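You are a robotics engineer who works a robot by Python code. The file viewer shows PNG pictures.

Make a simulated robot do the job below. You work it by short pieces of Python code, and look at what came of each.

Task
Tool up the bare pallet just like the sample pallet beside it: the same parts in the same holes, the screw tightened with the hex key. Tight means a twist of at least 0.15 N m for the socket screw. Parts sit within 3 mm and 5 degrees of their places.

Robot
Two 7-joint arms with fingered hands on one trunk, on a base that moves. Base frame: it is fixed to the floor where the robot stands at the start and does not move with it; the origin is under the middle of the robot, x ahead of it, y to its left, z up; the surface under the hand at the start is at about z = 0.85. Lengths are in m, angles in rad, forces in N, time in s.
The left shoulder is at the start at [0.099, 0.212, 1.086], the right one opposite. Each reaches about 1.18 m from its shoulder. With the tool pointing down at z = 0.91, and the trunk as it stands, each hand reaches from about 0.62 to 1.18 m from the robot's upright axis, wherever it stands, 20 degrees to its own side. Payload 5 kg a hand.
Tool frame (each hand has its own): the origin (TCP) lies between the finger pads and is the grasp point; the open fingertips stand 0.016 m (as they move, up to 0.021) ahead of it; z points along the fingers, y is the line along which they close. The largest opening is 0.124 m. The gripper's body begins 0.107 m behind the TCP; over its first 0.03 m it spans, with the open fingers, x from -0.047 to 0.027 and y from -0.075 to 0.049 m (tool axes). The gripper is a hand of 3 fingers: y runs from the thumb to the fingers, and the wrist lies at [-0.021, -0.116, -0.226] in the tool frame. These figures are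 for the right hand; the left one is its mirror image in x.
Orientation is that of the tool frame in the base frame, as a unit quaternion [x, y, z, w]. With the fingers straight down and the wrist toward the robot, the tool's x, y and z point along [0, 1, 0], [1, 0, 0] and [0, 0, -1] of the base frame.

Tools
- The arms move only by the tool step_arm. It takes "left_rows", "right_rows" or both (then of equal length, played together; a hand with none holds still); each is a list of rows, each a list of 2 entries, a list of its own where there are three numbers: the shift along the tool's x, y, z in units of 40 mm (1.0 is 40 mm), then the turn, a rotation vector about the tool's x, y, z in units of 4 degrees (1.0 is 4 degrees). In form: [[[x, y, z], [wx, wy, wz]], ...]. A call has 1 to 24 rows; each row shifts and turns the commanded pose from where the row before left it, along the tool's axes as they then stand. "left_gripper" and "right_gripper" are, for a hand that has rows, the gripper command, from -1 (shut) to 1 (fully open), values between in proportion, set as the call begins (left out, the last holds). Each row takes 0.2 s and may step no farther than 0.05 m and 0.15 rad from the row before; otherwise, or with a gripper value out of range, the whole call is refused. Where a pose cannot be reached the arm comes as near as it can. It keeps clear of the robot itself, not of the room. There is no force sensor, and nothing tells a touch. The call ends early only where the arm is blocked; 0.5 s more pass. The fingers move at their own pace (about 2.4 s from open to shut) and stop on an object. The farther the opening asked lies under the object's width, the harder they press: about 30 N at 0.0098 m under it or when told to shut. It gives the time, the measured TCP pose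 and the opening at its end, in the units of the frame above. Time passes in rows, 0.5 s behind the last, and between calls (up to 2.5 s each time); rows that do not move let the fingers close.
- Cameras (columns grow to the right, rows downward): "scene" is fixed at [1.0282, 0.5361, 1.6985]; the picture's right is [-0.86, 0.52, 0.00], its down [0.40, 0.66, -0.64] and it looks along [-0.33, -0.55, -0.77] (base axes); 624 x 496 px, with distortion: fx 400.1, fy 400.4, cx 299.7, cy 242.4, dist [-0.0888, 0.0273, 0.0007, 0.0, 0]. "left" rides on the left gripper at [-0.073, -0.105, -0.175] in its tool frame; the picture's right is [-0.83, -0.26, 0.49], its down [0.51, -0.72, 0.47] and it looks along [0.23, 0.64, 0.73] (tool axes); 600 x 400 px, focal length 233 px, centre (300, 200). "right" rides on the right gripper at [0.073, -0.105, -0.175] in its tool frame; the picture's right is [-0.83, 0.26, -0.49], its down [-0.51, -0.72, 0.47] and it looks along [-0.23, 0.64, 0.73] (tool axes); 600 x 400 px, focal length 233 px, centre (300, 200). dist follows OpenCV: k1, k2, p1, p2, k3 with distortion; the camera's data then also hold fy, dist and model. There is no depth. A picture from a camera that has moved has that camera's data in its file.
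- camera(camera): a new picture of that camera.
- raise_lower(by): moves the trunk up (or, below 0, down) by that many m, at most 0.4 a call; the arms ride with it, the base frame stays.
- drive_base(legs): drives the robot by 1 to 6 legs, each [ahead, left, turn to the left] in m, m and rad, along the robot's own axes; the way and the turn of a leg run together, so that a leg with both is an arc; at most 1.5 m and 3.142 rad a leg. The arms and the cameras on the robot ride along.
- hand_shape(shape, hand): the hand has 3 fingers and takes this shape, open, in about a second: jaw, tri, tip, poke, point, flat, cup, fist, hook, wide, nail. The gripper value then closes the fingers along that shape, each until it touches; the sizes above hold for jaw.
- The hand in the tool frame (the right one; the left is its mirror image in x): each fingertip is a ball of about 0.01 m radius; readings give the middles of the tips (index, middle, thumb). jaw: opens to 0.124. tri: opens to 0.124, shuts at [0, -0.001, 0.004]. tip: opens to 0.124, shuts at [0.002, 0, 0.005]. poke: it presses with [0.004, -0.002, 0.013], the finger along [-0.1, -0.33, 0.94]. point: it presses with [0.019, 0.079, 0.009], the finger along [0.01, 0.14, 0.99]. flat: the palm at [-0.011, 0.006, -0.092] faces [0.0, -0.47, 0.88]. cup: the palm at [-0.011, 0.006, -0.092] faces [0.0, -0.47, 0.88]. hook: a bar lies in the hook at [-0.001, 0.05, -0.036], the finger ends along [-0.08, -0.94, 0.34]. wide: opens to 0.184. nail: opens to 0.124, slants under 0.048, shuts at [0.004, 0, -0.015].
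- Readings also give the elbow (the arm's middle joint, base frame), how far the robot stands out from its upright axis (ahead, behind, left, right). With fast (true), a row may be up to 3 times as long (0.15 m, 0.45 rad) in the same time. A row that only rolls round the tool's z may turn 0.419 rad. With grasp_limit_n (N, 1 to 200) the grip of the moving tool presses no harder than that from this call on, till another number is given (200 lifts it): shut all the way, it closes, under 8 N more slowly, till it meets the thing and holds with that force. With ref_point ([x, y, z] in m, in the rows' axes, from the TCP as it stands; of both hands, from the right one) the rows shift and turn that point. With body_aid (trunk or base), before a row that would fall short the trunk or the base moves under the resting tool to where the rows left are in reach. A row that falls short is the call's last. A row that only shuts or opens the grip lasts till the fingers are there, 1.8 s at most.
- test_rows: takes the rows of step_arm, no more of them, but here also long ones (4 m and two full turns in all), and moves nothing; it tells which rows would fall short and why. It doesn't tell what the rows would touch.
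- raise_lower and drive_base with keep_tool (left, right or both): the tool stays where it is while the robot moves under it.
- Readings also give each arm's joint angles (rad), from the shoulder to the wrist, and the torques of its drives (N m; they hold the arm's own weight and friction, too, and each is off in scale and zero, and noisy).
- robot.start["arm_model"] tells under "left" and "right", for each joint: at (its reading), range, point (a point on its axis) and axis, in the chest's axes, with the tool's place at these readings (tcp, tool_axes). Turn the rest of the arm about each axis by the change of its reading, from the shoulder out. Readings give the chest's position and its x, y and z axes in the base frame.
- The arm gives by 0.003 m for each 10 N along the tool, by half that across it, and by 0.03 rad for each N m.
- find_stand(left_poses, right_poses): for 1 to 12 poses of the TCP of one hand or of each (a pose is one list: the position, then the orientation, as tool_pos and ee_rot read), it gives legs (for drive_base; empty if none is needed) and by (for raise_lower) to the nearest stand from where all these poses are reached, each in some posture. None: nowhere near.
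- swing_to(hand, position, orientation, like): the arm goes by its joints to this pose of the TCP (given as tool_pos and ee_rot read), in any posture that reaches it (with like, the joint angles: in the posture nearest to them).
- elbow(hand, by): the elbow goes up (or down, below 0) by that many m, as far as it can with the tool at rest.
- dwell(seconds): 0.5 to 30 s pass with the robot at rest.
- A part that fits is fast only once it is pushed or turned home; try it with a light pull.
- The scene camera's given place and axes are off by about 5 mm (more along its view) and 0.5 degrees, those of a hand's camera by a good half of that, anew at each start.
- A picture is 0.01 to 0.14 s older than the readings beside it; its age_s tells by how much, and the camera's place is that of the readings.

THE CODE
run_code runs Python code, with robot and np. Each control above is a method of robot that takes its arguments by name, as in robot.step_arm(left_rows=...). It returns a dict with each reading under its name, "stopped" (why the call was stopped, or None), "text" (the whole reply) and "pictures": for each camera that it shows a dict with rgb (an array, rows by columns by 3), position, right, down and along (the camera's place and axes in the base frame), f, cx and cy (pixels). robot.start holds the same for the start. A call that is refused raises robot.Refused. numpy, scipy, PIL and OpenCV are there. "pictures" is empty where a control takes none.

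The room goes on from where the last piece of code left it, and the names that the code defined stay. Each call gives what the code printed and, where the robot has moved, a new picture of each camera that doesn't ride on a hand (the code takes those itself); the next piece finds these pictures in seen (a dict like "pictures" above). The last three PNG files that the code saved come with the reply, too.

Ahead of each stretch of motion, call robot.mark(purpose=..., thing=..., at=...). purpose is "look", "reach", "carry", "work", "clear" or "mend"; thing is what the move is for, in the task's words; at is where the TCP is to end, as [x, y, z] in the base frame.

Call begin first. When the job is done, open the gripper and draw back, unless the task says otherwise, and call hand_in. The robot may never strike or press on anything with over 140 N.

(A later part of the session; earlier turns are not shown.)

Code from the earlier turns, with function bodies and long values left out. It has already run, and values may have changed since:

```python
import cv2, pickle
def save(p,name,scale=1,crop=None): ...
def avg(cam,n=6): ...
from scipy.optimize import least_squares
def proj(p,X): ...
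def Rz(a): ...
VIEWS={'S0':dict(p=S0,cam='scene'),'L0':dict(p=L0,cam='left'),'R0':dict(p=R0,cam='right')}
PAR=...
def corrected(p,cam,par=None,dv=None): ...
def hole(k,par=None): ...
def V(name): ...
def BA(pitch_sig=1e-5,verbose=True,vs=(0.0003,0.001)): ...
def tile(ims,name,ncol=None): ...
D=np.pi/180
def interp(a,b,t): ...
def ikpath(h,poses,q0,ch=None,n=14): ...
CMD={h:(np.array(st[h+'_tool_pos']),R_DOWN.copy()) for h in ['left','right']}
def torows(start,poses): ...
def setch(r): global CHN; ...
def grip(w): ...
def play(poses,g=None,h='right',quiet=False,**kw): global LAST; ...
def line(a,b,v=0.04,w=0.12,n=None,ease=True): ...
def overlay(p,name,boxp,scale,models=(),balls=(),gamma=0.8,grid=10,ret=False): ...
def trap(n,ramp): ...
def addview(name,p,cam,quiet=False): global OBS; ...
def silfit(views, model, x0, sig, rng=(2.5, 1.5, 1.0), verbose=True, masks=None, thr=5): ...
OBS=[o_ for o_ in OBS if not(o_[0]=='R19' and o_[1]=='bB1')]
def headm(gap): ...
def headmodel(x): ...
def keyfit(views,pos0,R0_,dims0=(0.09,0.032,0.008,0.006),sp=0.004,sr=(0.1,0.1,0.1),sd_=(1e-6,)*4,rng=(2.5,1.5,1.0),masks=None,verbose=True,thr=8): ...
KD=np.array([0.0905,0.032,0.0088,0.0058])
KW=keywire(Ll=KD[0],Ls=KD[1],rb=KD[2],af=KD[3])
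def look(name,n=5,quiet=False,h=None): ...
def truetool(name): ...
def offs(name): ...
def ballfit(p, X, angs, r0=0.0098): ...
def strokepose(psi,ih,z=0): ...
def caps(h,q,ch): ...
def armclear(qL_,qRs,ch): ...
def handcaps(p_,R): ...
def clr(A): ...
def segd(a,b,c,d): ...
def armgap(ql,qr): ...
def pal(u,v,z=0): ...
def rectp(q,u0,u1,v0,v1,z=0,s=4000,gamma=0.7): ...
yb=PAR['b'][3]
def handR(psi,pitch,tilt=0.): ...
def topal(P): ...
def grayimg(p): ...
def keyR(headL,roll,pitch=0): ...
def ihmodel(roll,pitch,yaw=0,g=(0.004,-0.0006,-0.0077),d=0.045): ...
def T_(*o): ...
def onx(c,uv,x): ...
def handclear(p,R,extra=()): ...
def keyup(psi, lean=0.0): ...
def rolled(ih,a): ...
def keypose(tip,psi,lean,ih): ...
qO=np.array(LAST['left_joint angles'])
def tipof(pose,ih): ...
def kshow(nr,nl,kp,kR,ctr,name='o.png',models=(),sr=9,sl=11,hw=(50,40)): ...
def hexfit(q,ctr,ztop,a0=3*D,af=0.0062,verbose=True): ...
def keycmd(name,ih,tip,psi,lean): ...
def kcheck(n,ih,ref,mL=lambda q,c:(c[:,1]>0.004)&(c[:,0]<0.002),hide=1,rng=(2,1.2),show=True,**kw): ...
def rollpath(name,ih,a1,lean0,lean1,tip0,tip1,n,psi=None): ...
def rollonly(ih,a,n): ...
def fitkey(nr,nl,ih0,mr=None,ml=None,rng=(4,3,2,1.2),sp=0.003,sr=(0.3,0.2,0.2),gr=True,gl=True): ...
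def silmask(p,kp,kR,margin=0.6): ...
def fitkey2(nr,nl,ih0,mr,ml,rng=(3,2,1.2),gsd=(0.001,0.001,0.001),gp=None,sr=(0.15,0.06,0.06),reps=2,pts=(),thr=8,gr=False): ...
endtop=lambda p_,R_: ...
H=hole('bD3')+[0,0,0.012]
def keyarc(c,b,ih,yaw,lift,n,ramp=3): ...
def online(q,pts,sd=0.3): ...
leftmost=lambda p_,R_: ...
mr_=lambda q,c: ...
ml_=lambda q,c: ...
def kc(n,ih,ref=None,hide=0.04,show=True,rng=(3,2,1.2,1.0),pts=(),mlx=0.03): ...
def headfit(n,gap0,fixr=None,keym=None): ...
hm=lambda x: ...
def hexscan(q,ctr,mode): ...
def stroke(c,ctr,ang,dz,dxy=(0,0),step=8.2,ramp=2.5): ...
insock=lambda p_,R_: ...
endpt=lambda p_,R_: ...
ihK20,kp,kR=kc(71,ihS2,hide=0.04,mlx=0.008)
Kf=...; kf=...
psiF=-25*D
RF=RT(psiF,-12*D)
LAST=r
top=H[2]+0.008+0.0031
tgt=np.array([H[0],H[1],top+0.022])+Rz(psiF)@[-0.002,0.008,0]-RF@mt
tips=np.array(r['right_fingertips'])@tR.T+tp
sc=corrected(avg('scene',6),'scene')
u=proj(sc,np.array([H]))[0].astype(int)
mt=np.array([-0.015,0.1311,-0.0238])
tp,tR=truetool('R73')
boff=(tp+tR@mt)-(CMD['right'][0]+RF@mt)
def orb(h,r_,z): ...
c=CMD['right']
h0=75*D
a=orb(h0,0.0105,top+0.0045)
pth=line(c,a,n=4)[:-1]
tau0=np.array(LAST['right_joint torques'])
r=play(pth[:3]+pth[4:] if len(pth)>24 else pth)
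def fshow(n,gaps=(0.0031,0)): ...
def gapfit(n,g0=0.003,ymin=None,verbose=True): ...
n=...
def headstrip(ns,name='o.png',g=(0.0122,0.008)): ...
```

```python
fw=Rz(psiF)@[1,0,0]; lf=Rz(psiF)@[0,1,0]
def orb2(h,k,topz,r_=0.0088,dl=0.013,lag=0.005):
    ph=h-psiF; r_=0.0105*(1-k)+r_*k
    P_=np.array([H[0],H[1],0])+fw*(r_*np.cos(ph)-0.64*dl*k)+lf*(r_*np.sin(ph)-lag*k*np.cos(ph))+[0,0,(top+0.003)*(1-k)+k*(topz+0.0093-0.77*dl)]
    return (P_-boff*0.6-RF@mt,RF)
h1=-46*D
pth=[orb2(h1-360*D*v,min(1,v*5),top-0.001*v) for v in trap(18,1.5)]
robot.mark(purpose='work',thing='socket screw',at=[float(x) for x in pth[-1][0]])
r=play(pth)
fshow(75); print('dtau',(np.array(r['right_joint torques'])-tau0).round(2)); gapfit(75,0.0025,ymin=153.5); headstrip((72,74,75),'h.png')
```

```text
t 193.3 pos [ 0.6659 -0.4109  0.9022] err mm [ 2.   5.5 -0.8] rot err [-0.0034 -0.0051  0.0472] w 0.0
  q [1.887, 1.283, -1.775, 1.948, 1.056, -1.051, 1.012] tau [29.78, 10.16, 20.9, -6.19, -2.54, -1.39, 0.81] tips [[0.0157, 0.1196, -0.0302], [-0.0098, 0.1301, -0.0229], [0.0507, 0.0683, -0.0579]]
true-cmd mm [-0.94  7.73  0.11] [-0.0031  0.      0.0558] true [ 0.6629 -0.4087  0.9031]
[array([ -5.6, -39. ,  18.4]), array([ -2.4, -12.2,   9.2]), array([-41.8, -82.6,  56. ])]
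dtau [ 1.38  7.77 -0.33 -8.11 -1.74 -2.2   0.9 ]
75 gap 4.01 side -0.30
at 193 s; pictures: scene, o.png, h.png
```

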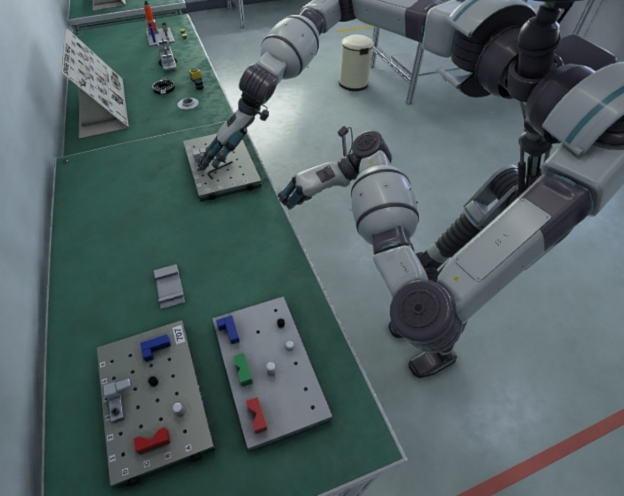

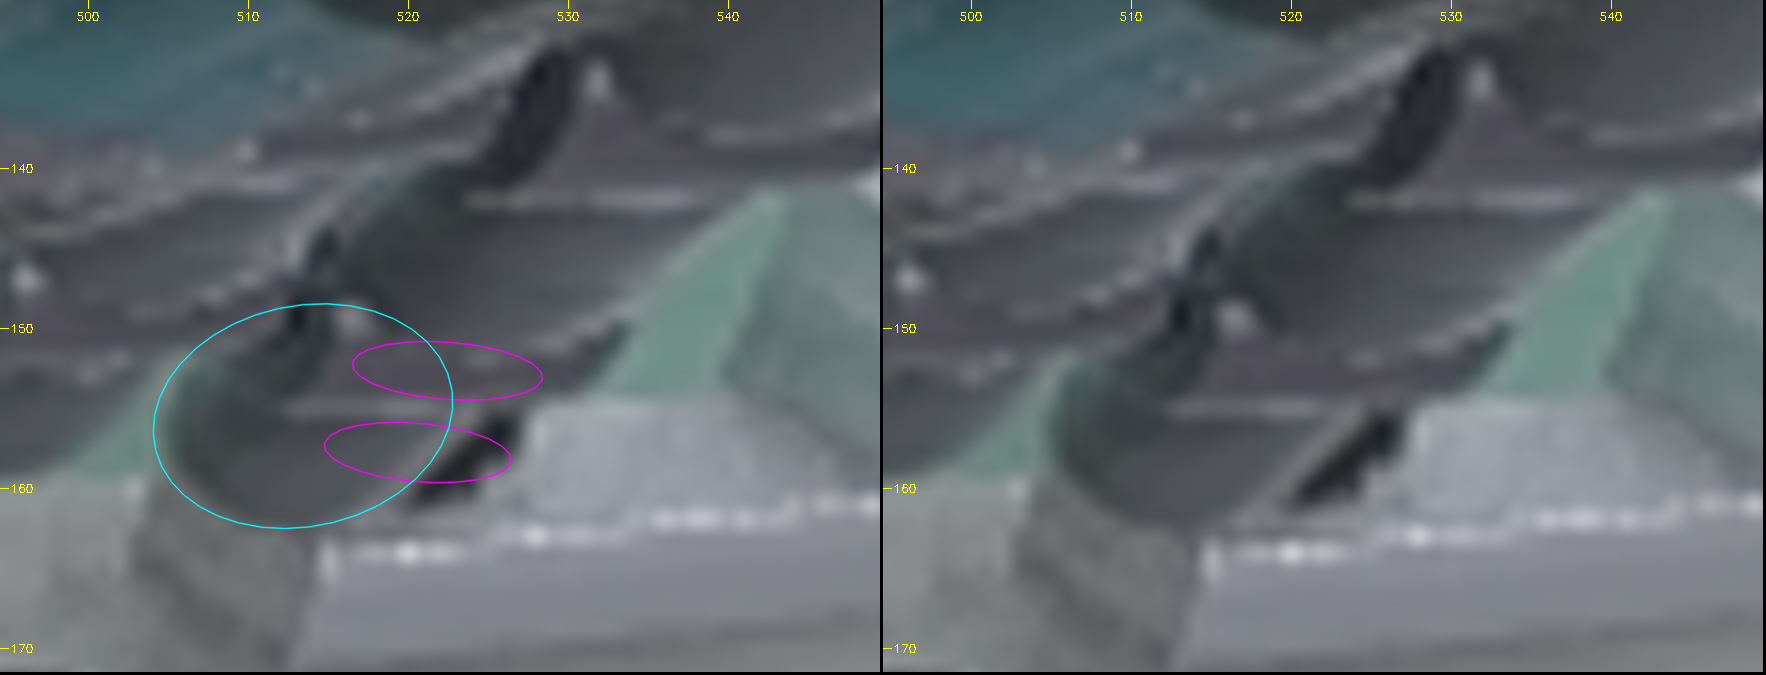

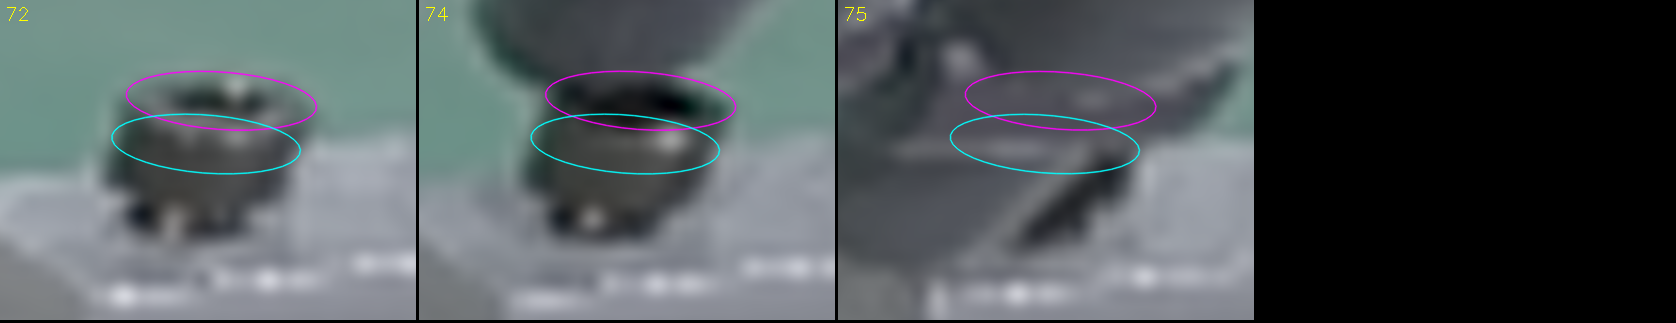

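```python
c=CMD['right']; vv=Rz(yb)@[0,1,0]
psiK=np.arctan2(Kf[1,0],Kf[0,0])+np.pi/2; print(psiK/D)
robot.mark(purpose='mend',thing='socket screw',at=[float(x) for x in c[0]+vv*0.022+[0,0,0.055]])
pth=[(c[0]+vv*a+[0,0,z],c[1]) for a,z in ((0.008,0.001),(0.018,0.005),(0.022,0.016),(0.022,0.034),(0.022,0.049),(0.022,0.055))]
r=play(pth)
look('R76'); look('L76'); BA(vs=(0.0008,0.002),verbose=False); offs('R76'); print(PAR['b'],PAR['v_R76'],PAR['v_L76'],PAR['v_L75'])
gapfit(76); headstrip((72,73,76),'h.png'); save(V('L76'),'l.png',2)
```

```text
-82.4364077299128
t 195.1 pos [ 0.6675 -0.3941  0.9569] err mm [-0.1  0.6 -1.1] rot err [-0.0045 -0.001   0.0012] w 0.0
  q [1.93, 1.278, -1.705, 2.0, 1.1, -1.182, 1.056] tau [28.81, 0.88, 21.02, 1.29, -0.67, 0.66, -0.11] tips [[0.0157, 0.1196, -0.0302], [-0.0151, 0.1318, -0.0236], [0.0507, 0.0683, -0.0579]]
R76 14 bA1 bA2 bA3 bA4 bA5 bA6 bB1 bB2 bB3 bB4 bC1 bC3 bD1 bD2 r 0.0039
L76 8 bA1 bA2 bB1 bB2 bC1 bC3 bC4 bD1 r 0.0037
true-cmd mm [-1.52  3.48  0.13] [-0.0042  0.0046  0.0129] true [ 0.6661 -0.3913  0.9582]
[ 0.7195 -0.4892  0.8777 -0.1712] [-0.0024  0.0014 -0.0022  0.0002 -0.0036 -0.0137] [-0.0005  0.0017 -0.0036 -0.0048 -0.0079 -0.0052] [-0.0002  0.0013 -0.0023 -0.0041 -0.0054 -0.0038]
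76 gap 3.43 side -0.50
at 195 s; pictures: scene, h.png, l.png
```

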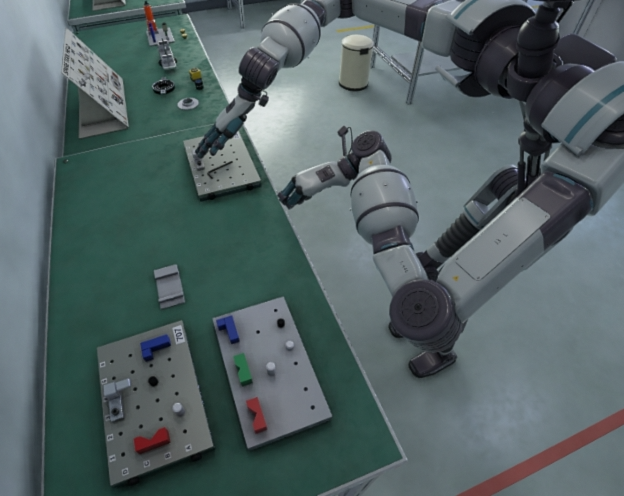

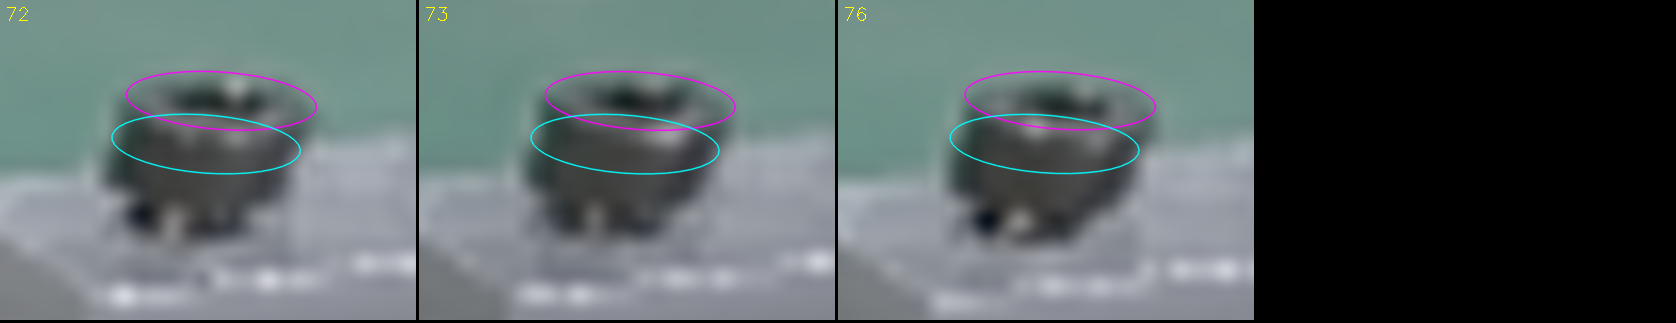

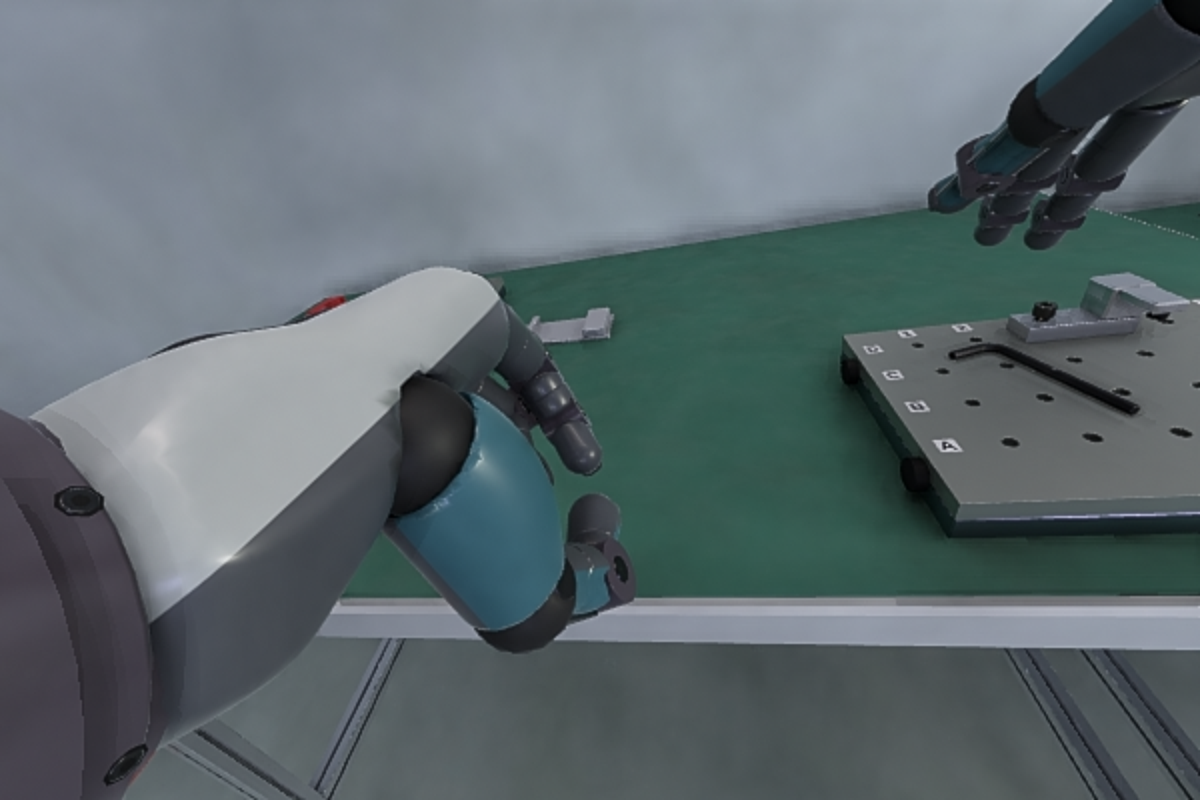

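```python
import time
late=[n for n in VIEWS if n[0] in 'RL' and int(n[1:])>=75]
OBS=[o for o in OBS if o[0] not in late]
for n in late: PAR['v_'+n]=np.zeros(6)
t0_=time.time(); BA(vs=(0.0008,0.002),verbose=False); print('BA s',time.time()-t0_)
B_OLD=PAR['b'].copy(); print(B_OLD,[ (n,PAR['v_'+n].round(4)) for n in ('L72','L73','R72','R73')])
BA_full=BA; NEW=[]
def BA(vs=(0.0008,0.002),verbose=False,names=None,freeb=False):
    names=names or [n for n in VIEWS if VIEWS[n]['cam']!='scene' and 'v_'+n not in PAR]
    if not names: return
    by={n:[o for o in OBS if o[0]==n] for n in names}; b0=PAR['b'].copy(); sg=np.array([vs[0]]*3+[vs[1]]*3)
    def un(x):
        par=dict(PAR); par['b']=b0+np.array([x[0],x[1],0,x[2]])*freeb; return par
    def res(x):
        par=un(x); r=[x[:3]/0.05]
        for i,n in enumerate(names):
            dv=x[3+6*i:9+6*i]; r.append(dv/sg)
            if by[n]:
                p=corrected(VIEWS[n]['p'],VIEWS[n]['cam'],par,dv); X=np.array([par['f_'+o[1]] if 'f_'+o[1] in par else hole(o[1],par) for o in by[n]])
                r.append(((proj(p,X)-np.array([o[2] for o in by[n]]))/0.2).ravel())
        return np.concatenate(r)
    s_=least_squares(res,np.zeros(3+6*len(names)),loss='soft_l1',f_scale=2,x_scale=0.001); PAR['b']=un(s_.x)['b']
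    for i,n in enumerate(names): PAR['v_'+n]=s_.x[3+6*i:9+6*i].copy()
    if verbose: print('rms',np.sqrt(np.mean(s_.fun**2)).round(2),'max',np.abs(s_.fun).max().round(1),PAR['b'],[PAR['v_'+n].round(4) for n in names])
PAR['b']=B_OLD+[0.003,-0.005,0,-0.012]
for it in range(3):
    for n in ('R76','L76'): PAR['v_'+n]=np.zeros(6) if it==0 else PAR['v_'+n]; addview(n,VIEWS[n]['p'],VIEWS[n]['cam'])
    BA(names=['R76','L76'],freeb=True,verbose=True)
print('moved',(PAR['b']-B_OLD)*[1000,1000,1000,1/D]); offs('R76')
yb=PAR['b'][3]; H=hole('bD3')+[0,0,0.012]
Q=Rz(yb-B_OLD[3]); kf2=PAR['b'][:3]+Q@(kf-B_OLD[:3])
kf2,Kf2,_=keyfit([V('R76'),V('L76')],kf2,Q@Kf,dims0=KD,sp=np.array([0.003,0.003,0.0003]),sr=(0.002,0.002,0.05),rng=(3,2,1.2))
print('corner',topal(kf2),'end',topal(kf2+KD[0]*Kf2[:,0])); gapfit(76)
```

```text
BA s 124.19691824913025
[ 0.7195 -0.4891  0.8777 -0.1712] [('L72', array([ 0.0004, -0.0001,  0.0002, -0.0001, -0.0001, -0.0003])), ('L73', array([ 0.0003, -0.0002,  0.0002, -0.0001,  0.0001, -0.0004])), ('R72', array([-0.0002,  0.    , -0.0001, -0.0005,  0.0003, -0.0007])), ('R73', array([ 0.0006, -0.0002,  0.0006,  0.0006,  0.0006,  0.0002]))]
R76 14 bA1 bA2 bA3 bA4 bA5 bA6 bB1 bB2 bB3 bB4 bC1 bC3 bD1 bD2 r 0.0039
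L76 8 bA1 bA2 bB1 bB2 bC1 bC3 bC4 bD1 r 0.0037
rms 0.29 max 1.0 [ 0.7209 -0.4934  0.8777 -0.187 ] [array([ 0.0001, -0.0003, -0.0002,  0.0002,  0.0011, -0.0005]), array([-0.    , -0.0003, -0.0004, -0.0003,  0.0006, -0.0002])]
R76 14 bA1 bA2 bA3 bA4 bA5 bA6 bB1 bB2 bB3 bB4 bC1 bC3 bD1 bD2 r 0.0039
L76 8 bA1 bA2 bB1 bB2 bC1 bC3 bC4 bD1 r 0.0037
rms 0.29 max 1.0 [ 0.7209 -0.4934  0.8777 -0.187 ] [array([ 0.0001, -0.0003, -0.0002,  0.0002,  0.0011, -0.0005]), array([-0.    , -0.0003, -0.0004, -0.0003,  0.0006, -0.0002])]
R76 14 bA1 bA2 bA3 bA4 bA5 bA6 bB1 bB2 bB3 bB4 bC1 bC3 bD1 bD2 r 0.0039
L76 8 bA1 bA2 bB1 bB2 bC1 bC3 bC4 bD1 r 0.0037
rms 0.29 max 1.0 [ 0.7209 -0.4934  0.8777 -0.187 ] [array([ 0.0001, -0.0003, -0.0002,  0.0002,  0.0011, -0.0005]), array([-0.    , -0.0003, -0.0004, -0.0003,  0.0006, -0.0002])]
moved [ 1.4107 -4.3009  0.     -0.9082]
true-cmd mm [0.53 0.21 0.18] [-0.0044 -0.0013  0.0002] true [ 0.6681 -0.3945  0.9582]
 d mm [0.11 0.13 0.09] deg [ 0.   -0.01 -0.07] dims [90.5 32.   8.8  5.8] sd [0.16 0.2  0.15] [0.11 0.1  0.19] [(130, 0.21), (128, 0.21)]
corner [104.7  43.3   2.8] end [18.4 70.4  2.8]
76 gap 3.56 side 0.15
at 195 s; pictures: none, as the robot has not moved
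```

```python
kf,Kf=kf2,Kf2
psiK=np.arctan2(Kf[1,0],Kf[0,0])+np.pi/2
RpK=handR(psiK,0,1.0*D); gK=kf+0.045*Kf[:,0]; gK[2]=PAR['b'][2]; print(topal(gK),psiK/D)
ppK=gK-RpK@np.array([0.004,-0.0003,-0.0033])
pre=(ppK+[0,0,0.020],RpK); c=CMD['right']
pth=[interp(c,pre,v) for v in trap(11,3)]; pth=[(p_+[0,0,0.018*np.sin(np.pi*v)],R_) for (p_,R_),v in zip(pth,trap(11,3))]
o=ikpath('right',pth+[(ppK,RpK)],np.array(LAST['right_joint angles']),CHN); print(max(e for _,e in o),o[-1][0].round(2),[round(armgap(qO,q_),3) for q_,_ in o],handclear(ppK+[0,0,0.003],RpK),[round(p_[2],3) for p_,_ in pth])
tr=robot.test_rows(right_rows=torows(c,pth+[(ppK,RpK)]))['text']; print(tr[:100])
```

```text
[61.8 56.8  0. ] -83.27383472642128
8.316306579024779e-16 [ 1.67  1.02 -1.58  1.76  0.77 -1.65  2.05] [np.float64(0.166), np.float64(0.167), np.float64(0.165), np.float64(0.161), np.float64(0.158), np.float64(0.155), np.float64(0.153), np.float64(0.151), np.float64(0.142), np.float64(0.137), np.float64(0.135), np.float64(0.127)] (0.0036, 5, 3) [np.float64(0.958), np.float64(0.957), np.float64(0.956), np.float64(0.953), np.float64(0.948), np.float64(0.94), np.float64(0.93), np.float64(0.918), np.float64(0.906), np.float64(0.898), np.float64(0.894)]
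every row is in reach
right fingertips at the last pose, as now bent (base frame): [[0.757, -0.568,
at 195 s; pictures: scene
```

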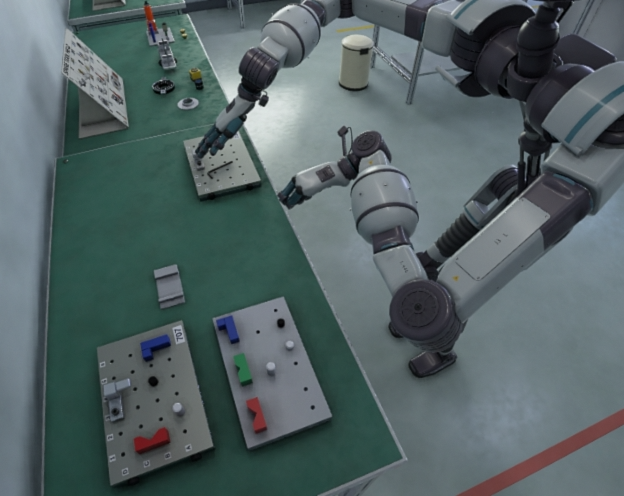

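```python
RpK=handR(psiK,0,5.5*D); ppK=gK-RpK@np.array([0.004,-0.0003,-0.0033])
pre=(ppK+[0,0,0.022],RpK); c=CMD['right']; vs_=trap(12,3)
pth=[interp(c,pre,v) for v in vs_]; pth=[(np.r_[p_[:2],c[0][2]+(pre[0][2]-c[0][2])*v**2.5],R_) for (p_,R_),v in zip(pth,vs_)]
print([round(float(p_[2]),3) for p_,_ in pth])
robot.mark(purpose='reach',thing='hex key',at=[float(x) for x in ppK])
r=robot.hand_shape(shape='nail',hand='right'); LAST=r; print(r['stopped'],r['right_grip_width'])
r=play(pth,g=grip(0.016))
look('R77'); look('L77'); BA(); offs('R77')
tp,tR=truetool('R77'); print('rod in tool',(tR.T@(kf+0.045*Kf[:,0]-tp)*1000).round(1),tR.T@Kf[:,0])
tile([overlay(V('R77'),'',[220,150,380,300],6,models=[(KW,kf,Kf)],gamma=0.6,ret=True),overlay(V('L77'),'',[470,110,600,220],7,models=[(KW,kf,Kf)],gamma=0.6,ret=True)],'o.png')
```

```text
[0.958, 0.958, 0.957, 0.955, 0.952, 0.947, 0.94, 0.932, 0.921, 0.909, 0.9, 0.896]
None 0.1178
t 199.2 pos [ 0.7263 -0.454   0.8963] err mm [-0.5 -1.7 -0.1] rot err [-0.0061 -0.0027  0.0009] w 0.0172
  q [1.831, 1.009, -1.761, 1.799, 0.775, -1.67, 2.124] tau [36.53, 3.52, 20.19, 1.24, -1.19, -0.52, -0.14] tips [[0.0053, 0.0167, -0.0152], [-0.0122, -0.0037, -0.0574], [0.0027, -0.0191, -0.0168]]
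R77 7 bA1 bB1 bC1 bC3 bD1 bD2 bD6 r 0.004
L77 7 bA1 bA2 bB1 bB2 bC1 bC4 bD1 r 0.0037
true-cmd mm [ 0.14 -1.59 -0.54] [-0.0042 -0.0022 -0.0009] true [ 0.7269 -0.4539  0.8959]
rod in tool [ 4.  -3.7 15.1] [-1.      0.0011 -0.0022]
at 199 s; pictures: scene, o.png
```

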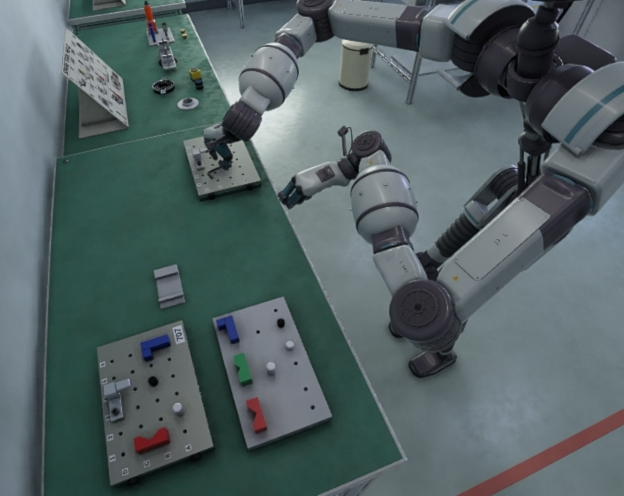

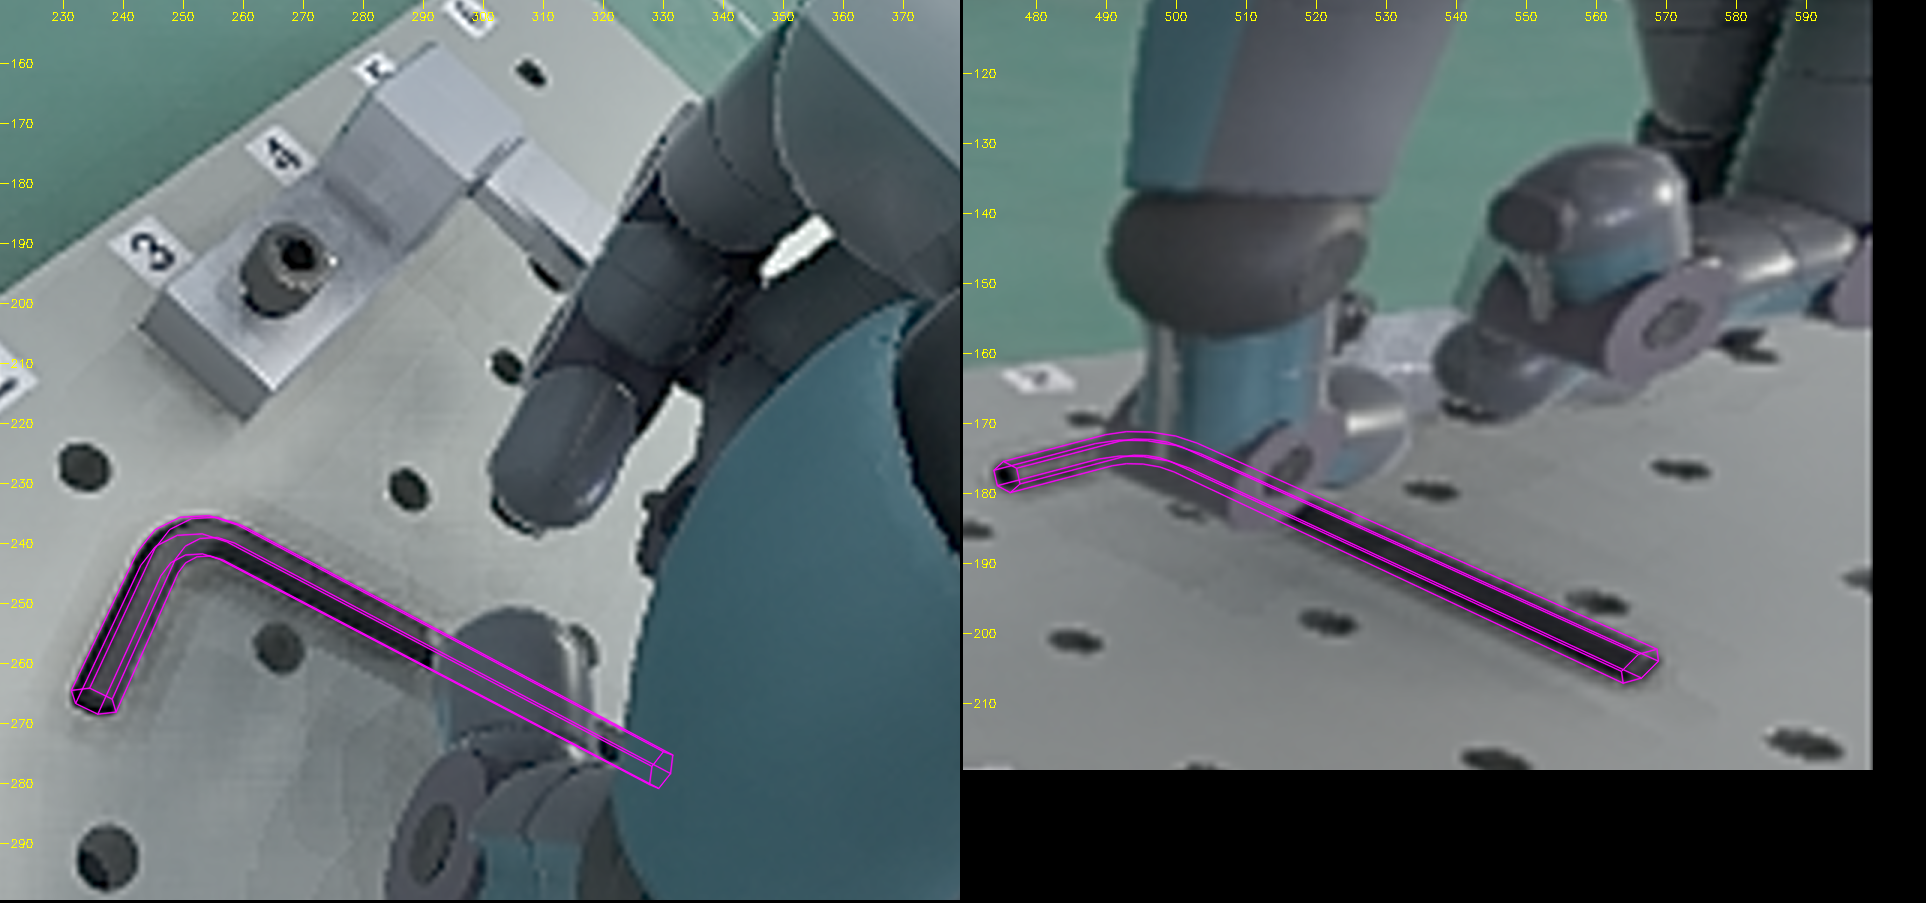

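```python
c=CMD['right']; pk=ppK+[0,0,-0.004]+Rz(psiK)@[-0.0005,0,0]; tau0=np.array(LAST['right_joint torques'])
r=play(line(c,(pk+[0,0,0.006],RpK),n=3)+line((pk+[0,0,0.006],RpK),(pk,RpK),n=2,ease=False))
print('dtau',(np.array(r['right_joint torques'])-tau0).round(2))
look('R78',quiet=True); look('L78',quiet=True); BA(); offs('R78')
tp,tR=truetool('R78'); rod=tR.T@(kf+0.045*Kf[:,0]-tp)*1000; print('rod in tool',rod.round(1))
im1=overlay(V('R78'),'',[230,180,345,290],8,models=[(KW,kf,Kf)],gamma=0.6,ret=True)
tips=np.array(r['right_fingertips'])*1000
if rod[2]<-6.0 and abs(rod[1]-(tips[0,1]+tips[2,1])/2)<2.5:
    r=play([CMD['right']],g=-1,grasp_limit_n=5)
    look('R79',quiet=True); look('L79',quiet=True); BA()
    tile([im1,overlay(V('R79'),'',[230,180,345,290],8,models=[(KW,kf,Kf)],gamma=0.6,ret=True)],'o.png')
else: tile([im1],'o.png')
```

```text
t 200.7 pos [ 0.7274 -0.4494  0.8712] err mm [0.7 2.5 0.8] rot err [-0.0059 -0.0047  0.001 ] w 0.0157
  q [1.808, 0.993, -1.782, 1.78, 0.759, -1.642, 2.149] tau [31.83, 5.07, 16.48, 1.36, -0.57, -0.35, -0.16] tips [[0.0056, 0.0177, -0.0142], [-0.0122, -0.0037, -0.0574], [0.003, -0.0179, -0.0172]]
dtau [-4.7   1.55 -3.71  0.12  0.62  0.17 -0.02]
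true-cmd mm [0.77 0.6  2.49] [-0.0044 -0.0033  0.0003] true [ 0.7275 -0.4513  0.8729]
rod in tool [ 3.2  1.2 -7.5]
t 201.6 pos [ 0.7271 -0.4502  0.873 ] err mm [0.4 1.7 2.6] rot err [-0.006  -0.0046  0.003 ] w 0.0002
  q [1.808, 0.993, -1.782, 1.78, 0.759, -1.642, 2.149] tau [30.95, 4.5, 15.77, 1.75, -0.38, -0.22, -0.15] tips [[0.0061, 0.0082, -0.0142], [-0.0122, -0.0037, -0.0574], [0.0024, -0.013, -0.0165]]
at 202 s; pictures: scene, o.png
```

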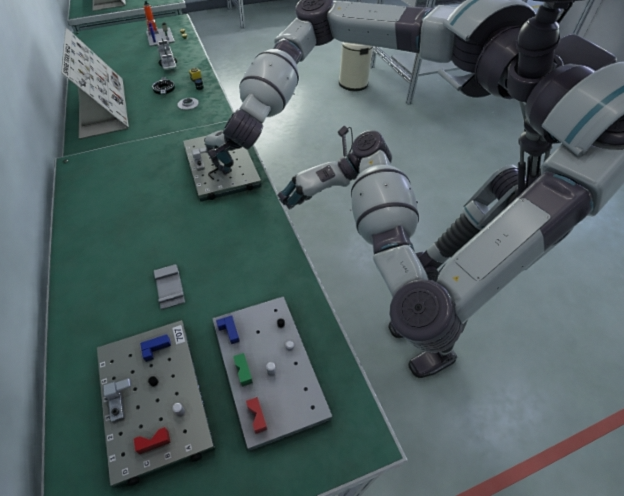

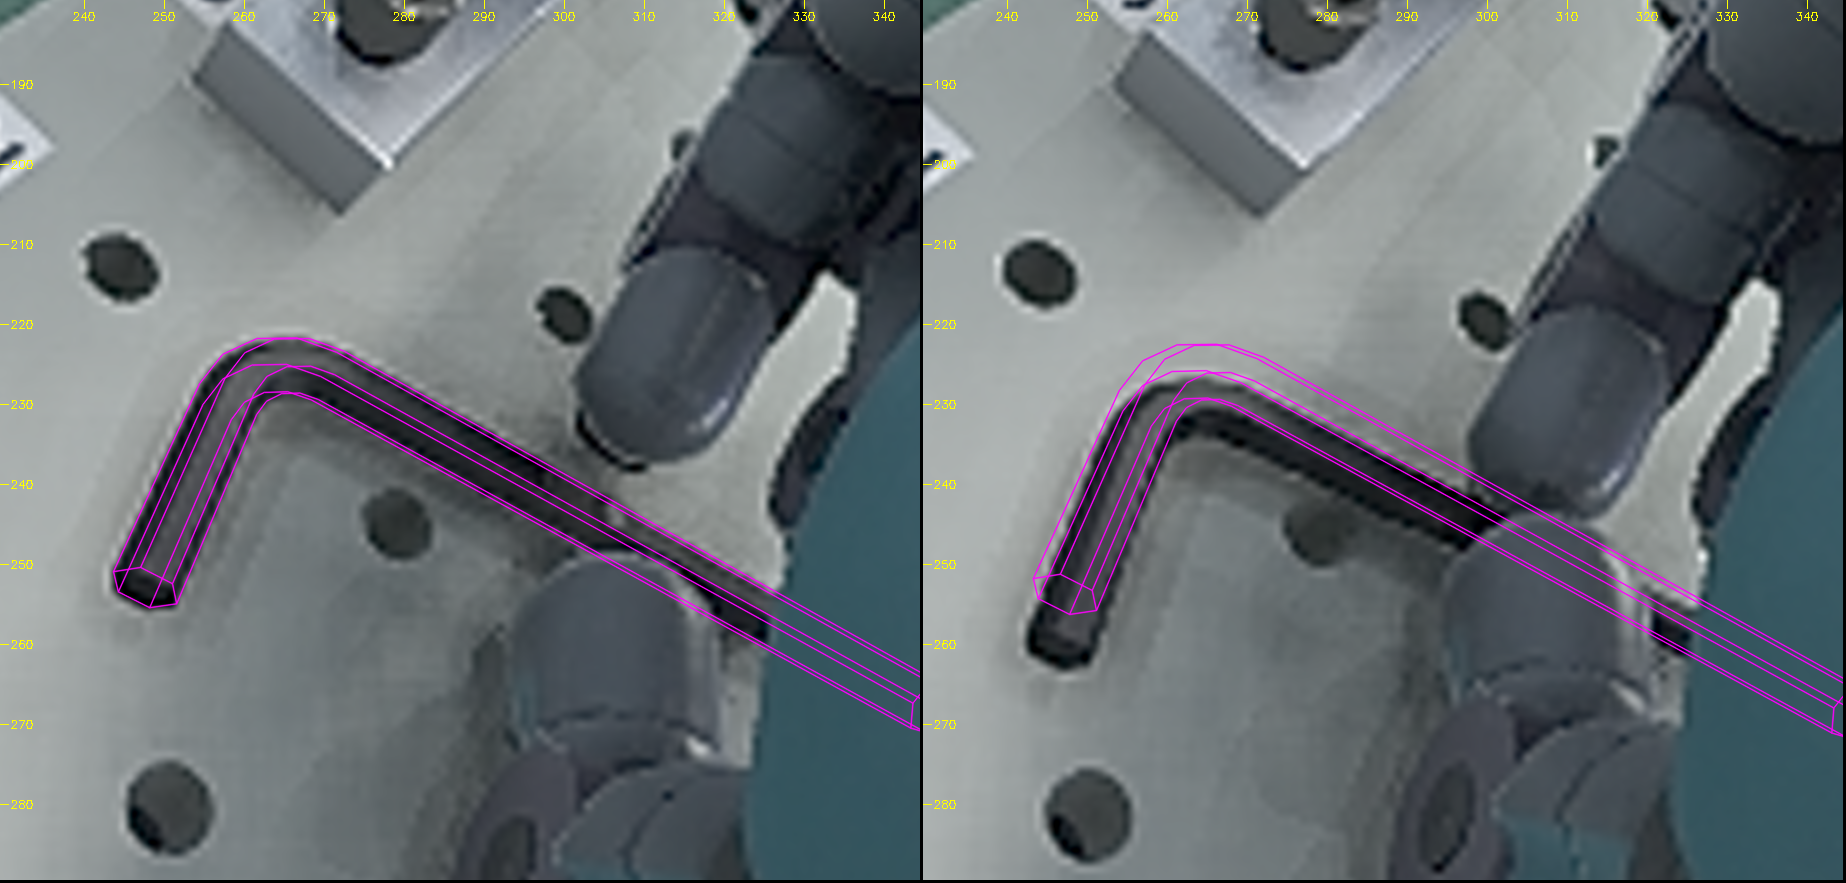

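```python
c=CMD['right']; gpt=np.array([0.004,-0.0008,-0.0074])
Rset=handR(yb+2*D,9*D,1.0*D); pset=pal(0.060,-0.017,0.0046)-Rset@gpt
lift=[(c[0]+[0,0,z],c[1]) for z in (0.002,0.004,0.007)]
a=(c[0]+[0,0,0.012],c[1]); tgt=(pset+[0,0,0.008],Rset)
vs_=trap(12,3); pth=[]
for v in vs_:
    R_=Rz((yb+2*D-psiK)*v)@handR(psiK,9*D*min(1,v*3),(5.5-4.5*v)*D); g_=(a[0]+a[1]@gpt)*(1-v)+(tgt[0]+tgt[1]@gpt)*v+[0,0,0.008*np.sin(np.pi*v)**0.6 if v<1-1e-9 else 0]
    pth.append((g_-R_@gpt,R_))
pth=lift+[a]+pth; print(np.linalg.norm(np.array(torows(c,pth)),axis=2).max(0),[handclear(*s_)[0] for s_ in pth])
robot.mark(purpose='carry',thing='hex key',at=[float(x) for x in pset])
r=play(pth)
look('R80',quiet=True); look('L80',quiet=True); BA(); offs('R80')
GP=gpt.copy()
ihA,kp,kR=fitkey2('R80','L80',ihmodel(-3*D,10*D,g=gpt),lambda q,c:c[:,0]<0.033,lambda q,c:(c[:,0]<0.033),rng=(4,3,2,1.2),reps=3)
print('corner',topal(kp),'grip',topal(kp+0.045*kR[:,0]),'end',topal(kp+0.09*kR[:,0]),'tip',topal(kp+KD[1]*kR[:,1]))
tile([overlay(V('R80'),'',[225,190,345,290],8,models=[(KW,kp,kR)],gamma=0.6,ret=True),overlay(V('L80'),'',[420,150,520,225],9,models=[(KW,kp,kR)],gamma=0.6,ret=True)],'o.png')
```

```text
[0.1972 2.1638] [-0.0014, 0.0006, 0.0036, 0.0086, 0.0104, 0.0123, 0.0143, 0.0158, 0.0167, 0.0172, 0.017, 0.0164, 0.0151, 0.0132, 0.0113, 0.0095]
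Traceback (most recent call last):
  File "code154", line 11, in <module>
    r=play(pth)
  File "code19", line 15, in play
    r=robot.step_arm(**a,**kw); first=False; LAST=r
Refused: row 8 steps farther than a row can; nothing moved
at 202 s; pictures: scene
```

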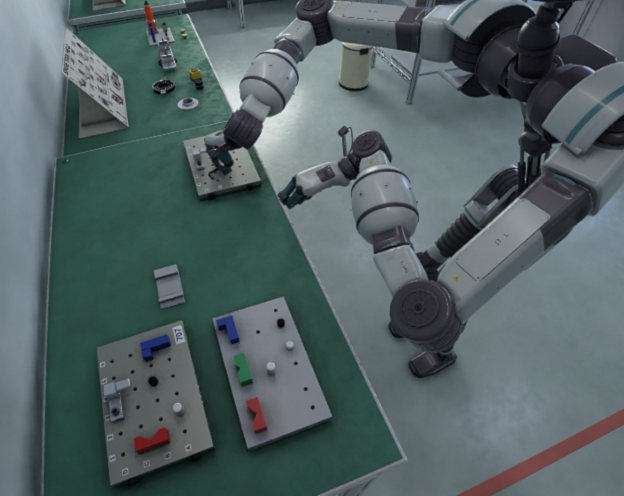

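```python
vs_=trap(13,3); pth=[]
for v in vs_:
    R_=Rz((yb+2*D-psiK)*v)@handR(psiK,9*D*min(1,v*3),(5.5-4.5*v)*D); g_=(a[0]+a[1]@gpt)*(1-v)+(tgt[0]+tgt[1]@gpt)*v+[0,0,0.008*np.sin(np.pi*v)**0.6 if v<1-1e-9 else 0]
    pth.append((g_-R_@gpt,R_))
pth=lift+[a]+pth
r=play(pth)
look('R80',quiet=True); look('L80',quiet=True); BA(); offs('R80')
GP=gpt.copy()
ihA,kp,kR=fitkey2('R80','L80',ihmodel(-3*D,10*D,g=gpt),lambda q,c:c[:,0]<0.033,lambda q,c:(c[:,0]<0.033),rng=(4,3,2,1.2),reps=3)
print('corner',topal(kp),'grip',topal(kp+0.045*kR[:,0]),'end',topal(kp+0.09*kR[:,0]),'tip',topal(kp+KD[1]*kR[:,1]))
tile([overlay(V('R80'),'',[225,190,345,290],8,models=[(KW,kp,kR)],gamma=0.6,ret=True),overlay(V('L80'),'',[420,150,520,225],9,models=[(KW,kp,kR)],gamma=0.6,ret=True)],'o.png')
```

```text
t 205.5 pos [ 0.744  -0.381   0.8813] err mm [ 0.9  0.3 -1.1] rot err [-0.0055 -0.0018  0.0044] w 0.0002
  q [1.923, 1.213, -1.904, 1.845, 1.009, -0.613, 0.925] tau [30.62, 2.29, 20.72, 1.87, -0.29, 1.1, 0.0] tips [[0.0063, 0.0068, -0.0138], [-0.0124, -0.0035, -0.0673], [0.0035, -0.0128, -0.0171]]
true-cmd mm [ 0.82  0.57 -0.49] [-0.0026 -0.0014  0.004 ] true [ 0.744  -0.3808  0.8819]
 d mm [-0.02  0.03 -0.02] deg [ 0.    0.   -0.02] dims [90.5 32.   8.8  5.8] sd [0.2  0.22 0.37] [0.98 0.91 0.53] [(56, 0.3), (57, 0.34)]
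ih [48.1 -5.2 -2.8] L [-0.991  0.064 -0.116] S [-0.052 -0.994 -0.098] at45 [ 3.5 -2.3 -8. ] tip [ 46.4 -37.   -5.9]
corner [ 54.5 -61.8  14.2] grip [ 59.2 -17.   12.5] end [63.8 27.7 10.9] tip [ 22.8 -58.4  16.4]
at 205 s; pictures: scene, o.png
```

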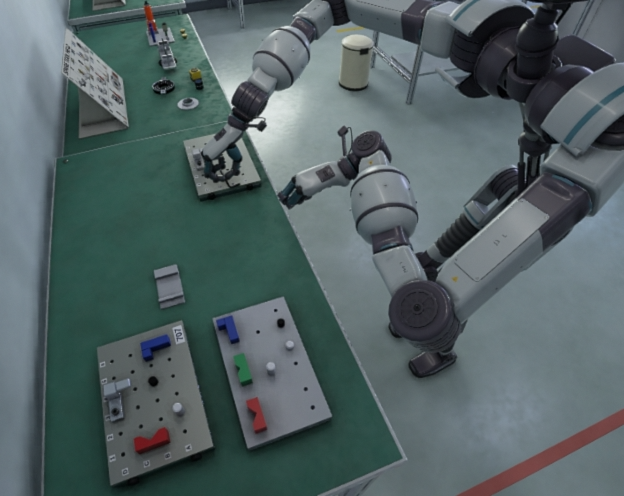

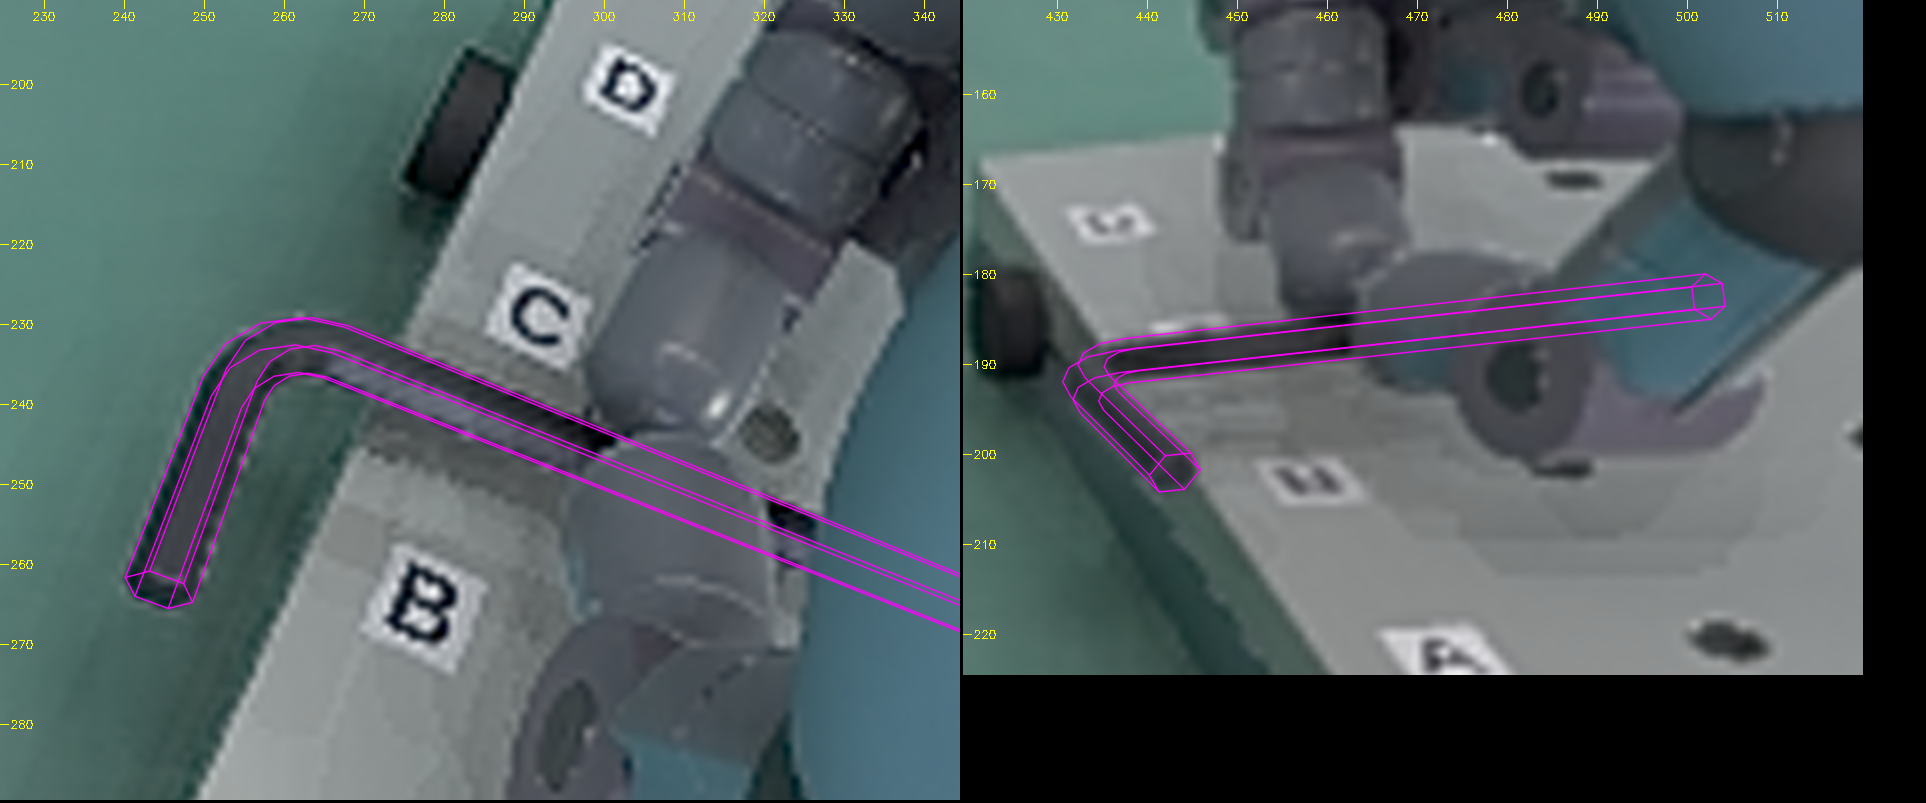

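```python
c=CMD['right']; gA=ihA[0]+0.045*ihA[1][:,0]
Rs2=handR(yb-1*D,6*D,0.5*D); ps2=pal(0.060,-0.017,0.0044)-Rs2@gA-offs('R80')*[1,1,0]
r=play(line(c,(ps2,Rs2),n=3))
robot.mark(purpose='work',thing='hex key',at=[float(x) for x in ps2])
r=play([CMD['right']],g=grip(0.016))
look('R81',quiet=True); look('L81',quiet=True); BA(); offs('R81')
k3,K3,_=keyfit([grayimg(V('R81')),grayimg(V('L81'))],pal(0.057,-0.062,0.0035),keyR(yb-np.pi/2+4*D,73*D),dims0=KD,sp=0.003,sr=(0.2,0.1,0.1),rng=(4,3,2,1.2),masks=[lambda q,c:(q[:,0]<324),lambda q,c:(c[:,0]<0.04)],thr=5)
print('corner',topal(k3),'grip',topal(k3+0.045*K3[:,0]),'end',topal(k3+0.09*K3[:,0]),'tip',topal(k3+KD[1]*K3[:,1]),'S elev',np.degrees(np.arcsin(K3[2,1])))
tile([overlay(V('R81'),'',[230,205,335,285],8,models=[(KW,k3,K3)],gamma=0.6,ret=True),overlay(V('L81'),'',[410,170,500,235],10,models=[(KW,k3,K3)],gamma=0.6,ret=True)],'o.png')
```

```text
true-cmd mm [ 0.82  0.57 -0.49] [-0.0026 -0.0014  0.004 ] true [ 0.744  -0.3808  0.8819]
t 206.5 pos [ 0.7444 -0.3818  0.8728] err mm [ 0.8  0.2 -1. ] rot err [0.0001 0.0009 0.0012] w 0.0002
  q [1.902, 1.196, -1.892, 1.859, 0.899, -0.693, 1.042] tau [31.26, 2.3, 20.65, 1.88, -0.47, 0.82, -0.06] tips [[0.0063, 0.0068, -0.0138], [-0.0124, -0.0035, -0.0673], [0.0035, -0.0128, -0.0171]]
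t 208.1 pos [ 0.7444 -0.3816  0.8728] err mm [ 0.8  0.4 -1. ] rot err [0.0001 0.0009 0.0012] w 0.0174
  q [1.902, 1.194, -1.892, 1.859, 0.899, -0.693, 1.042] tau [30.48, 1.88, 20.64, 1.96, -0.52, 0.95, -0.04] tips [[0.0048, 0.0181, -0.0146], [-0.0127, -0.0036, -0.0586], [0.0019, -0.0185, -0.0179]]
true-cmd mm [ 0.4  0.4 -0.8] [-0.001   0.0001  0.0014] true [ 0.744  -0.3816  0.873 ]
 d mm [ 0.63  0.48 -4.58] deg [ 1.05 -1.93  0.65] dims [90.5 32.   8.8  5.8] sd [0.18 0.3  0.36] [0.72 0.63 0.59] [(89, 0.3), (62, 0.18)]
corner [ 52.5 -61.1   4.4] grip [ 57.  -16.3   3.5] end [61.4 28.5  2.5] tip [ 43.7 -60.8 -26.4] S elev -74.02228927430318
at 208 s; pictures: scene, o.png
```

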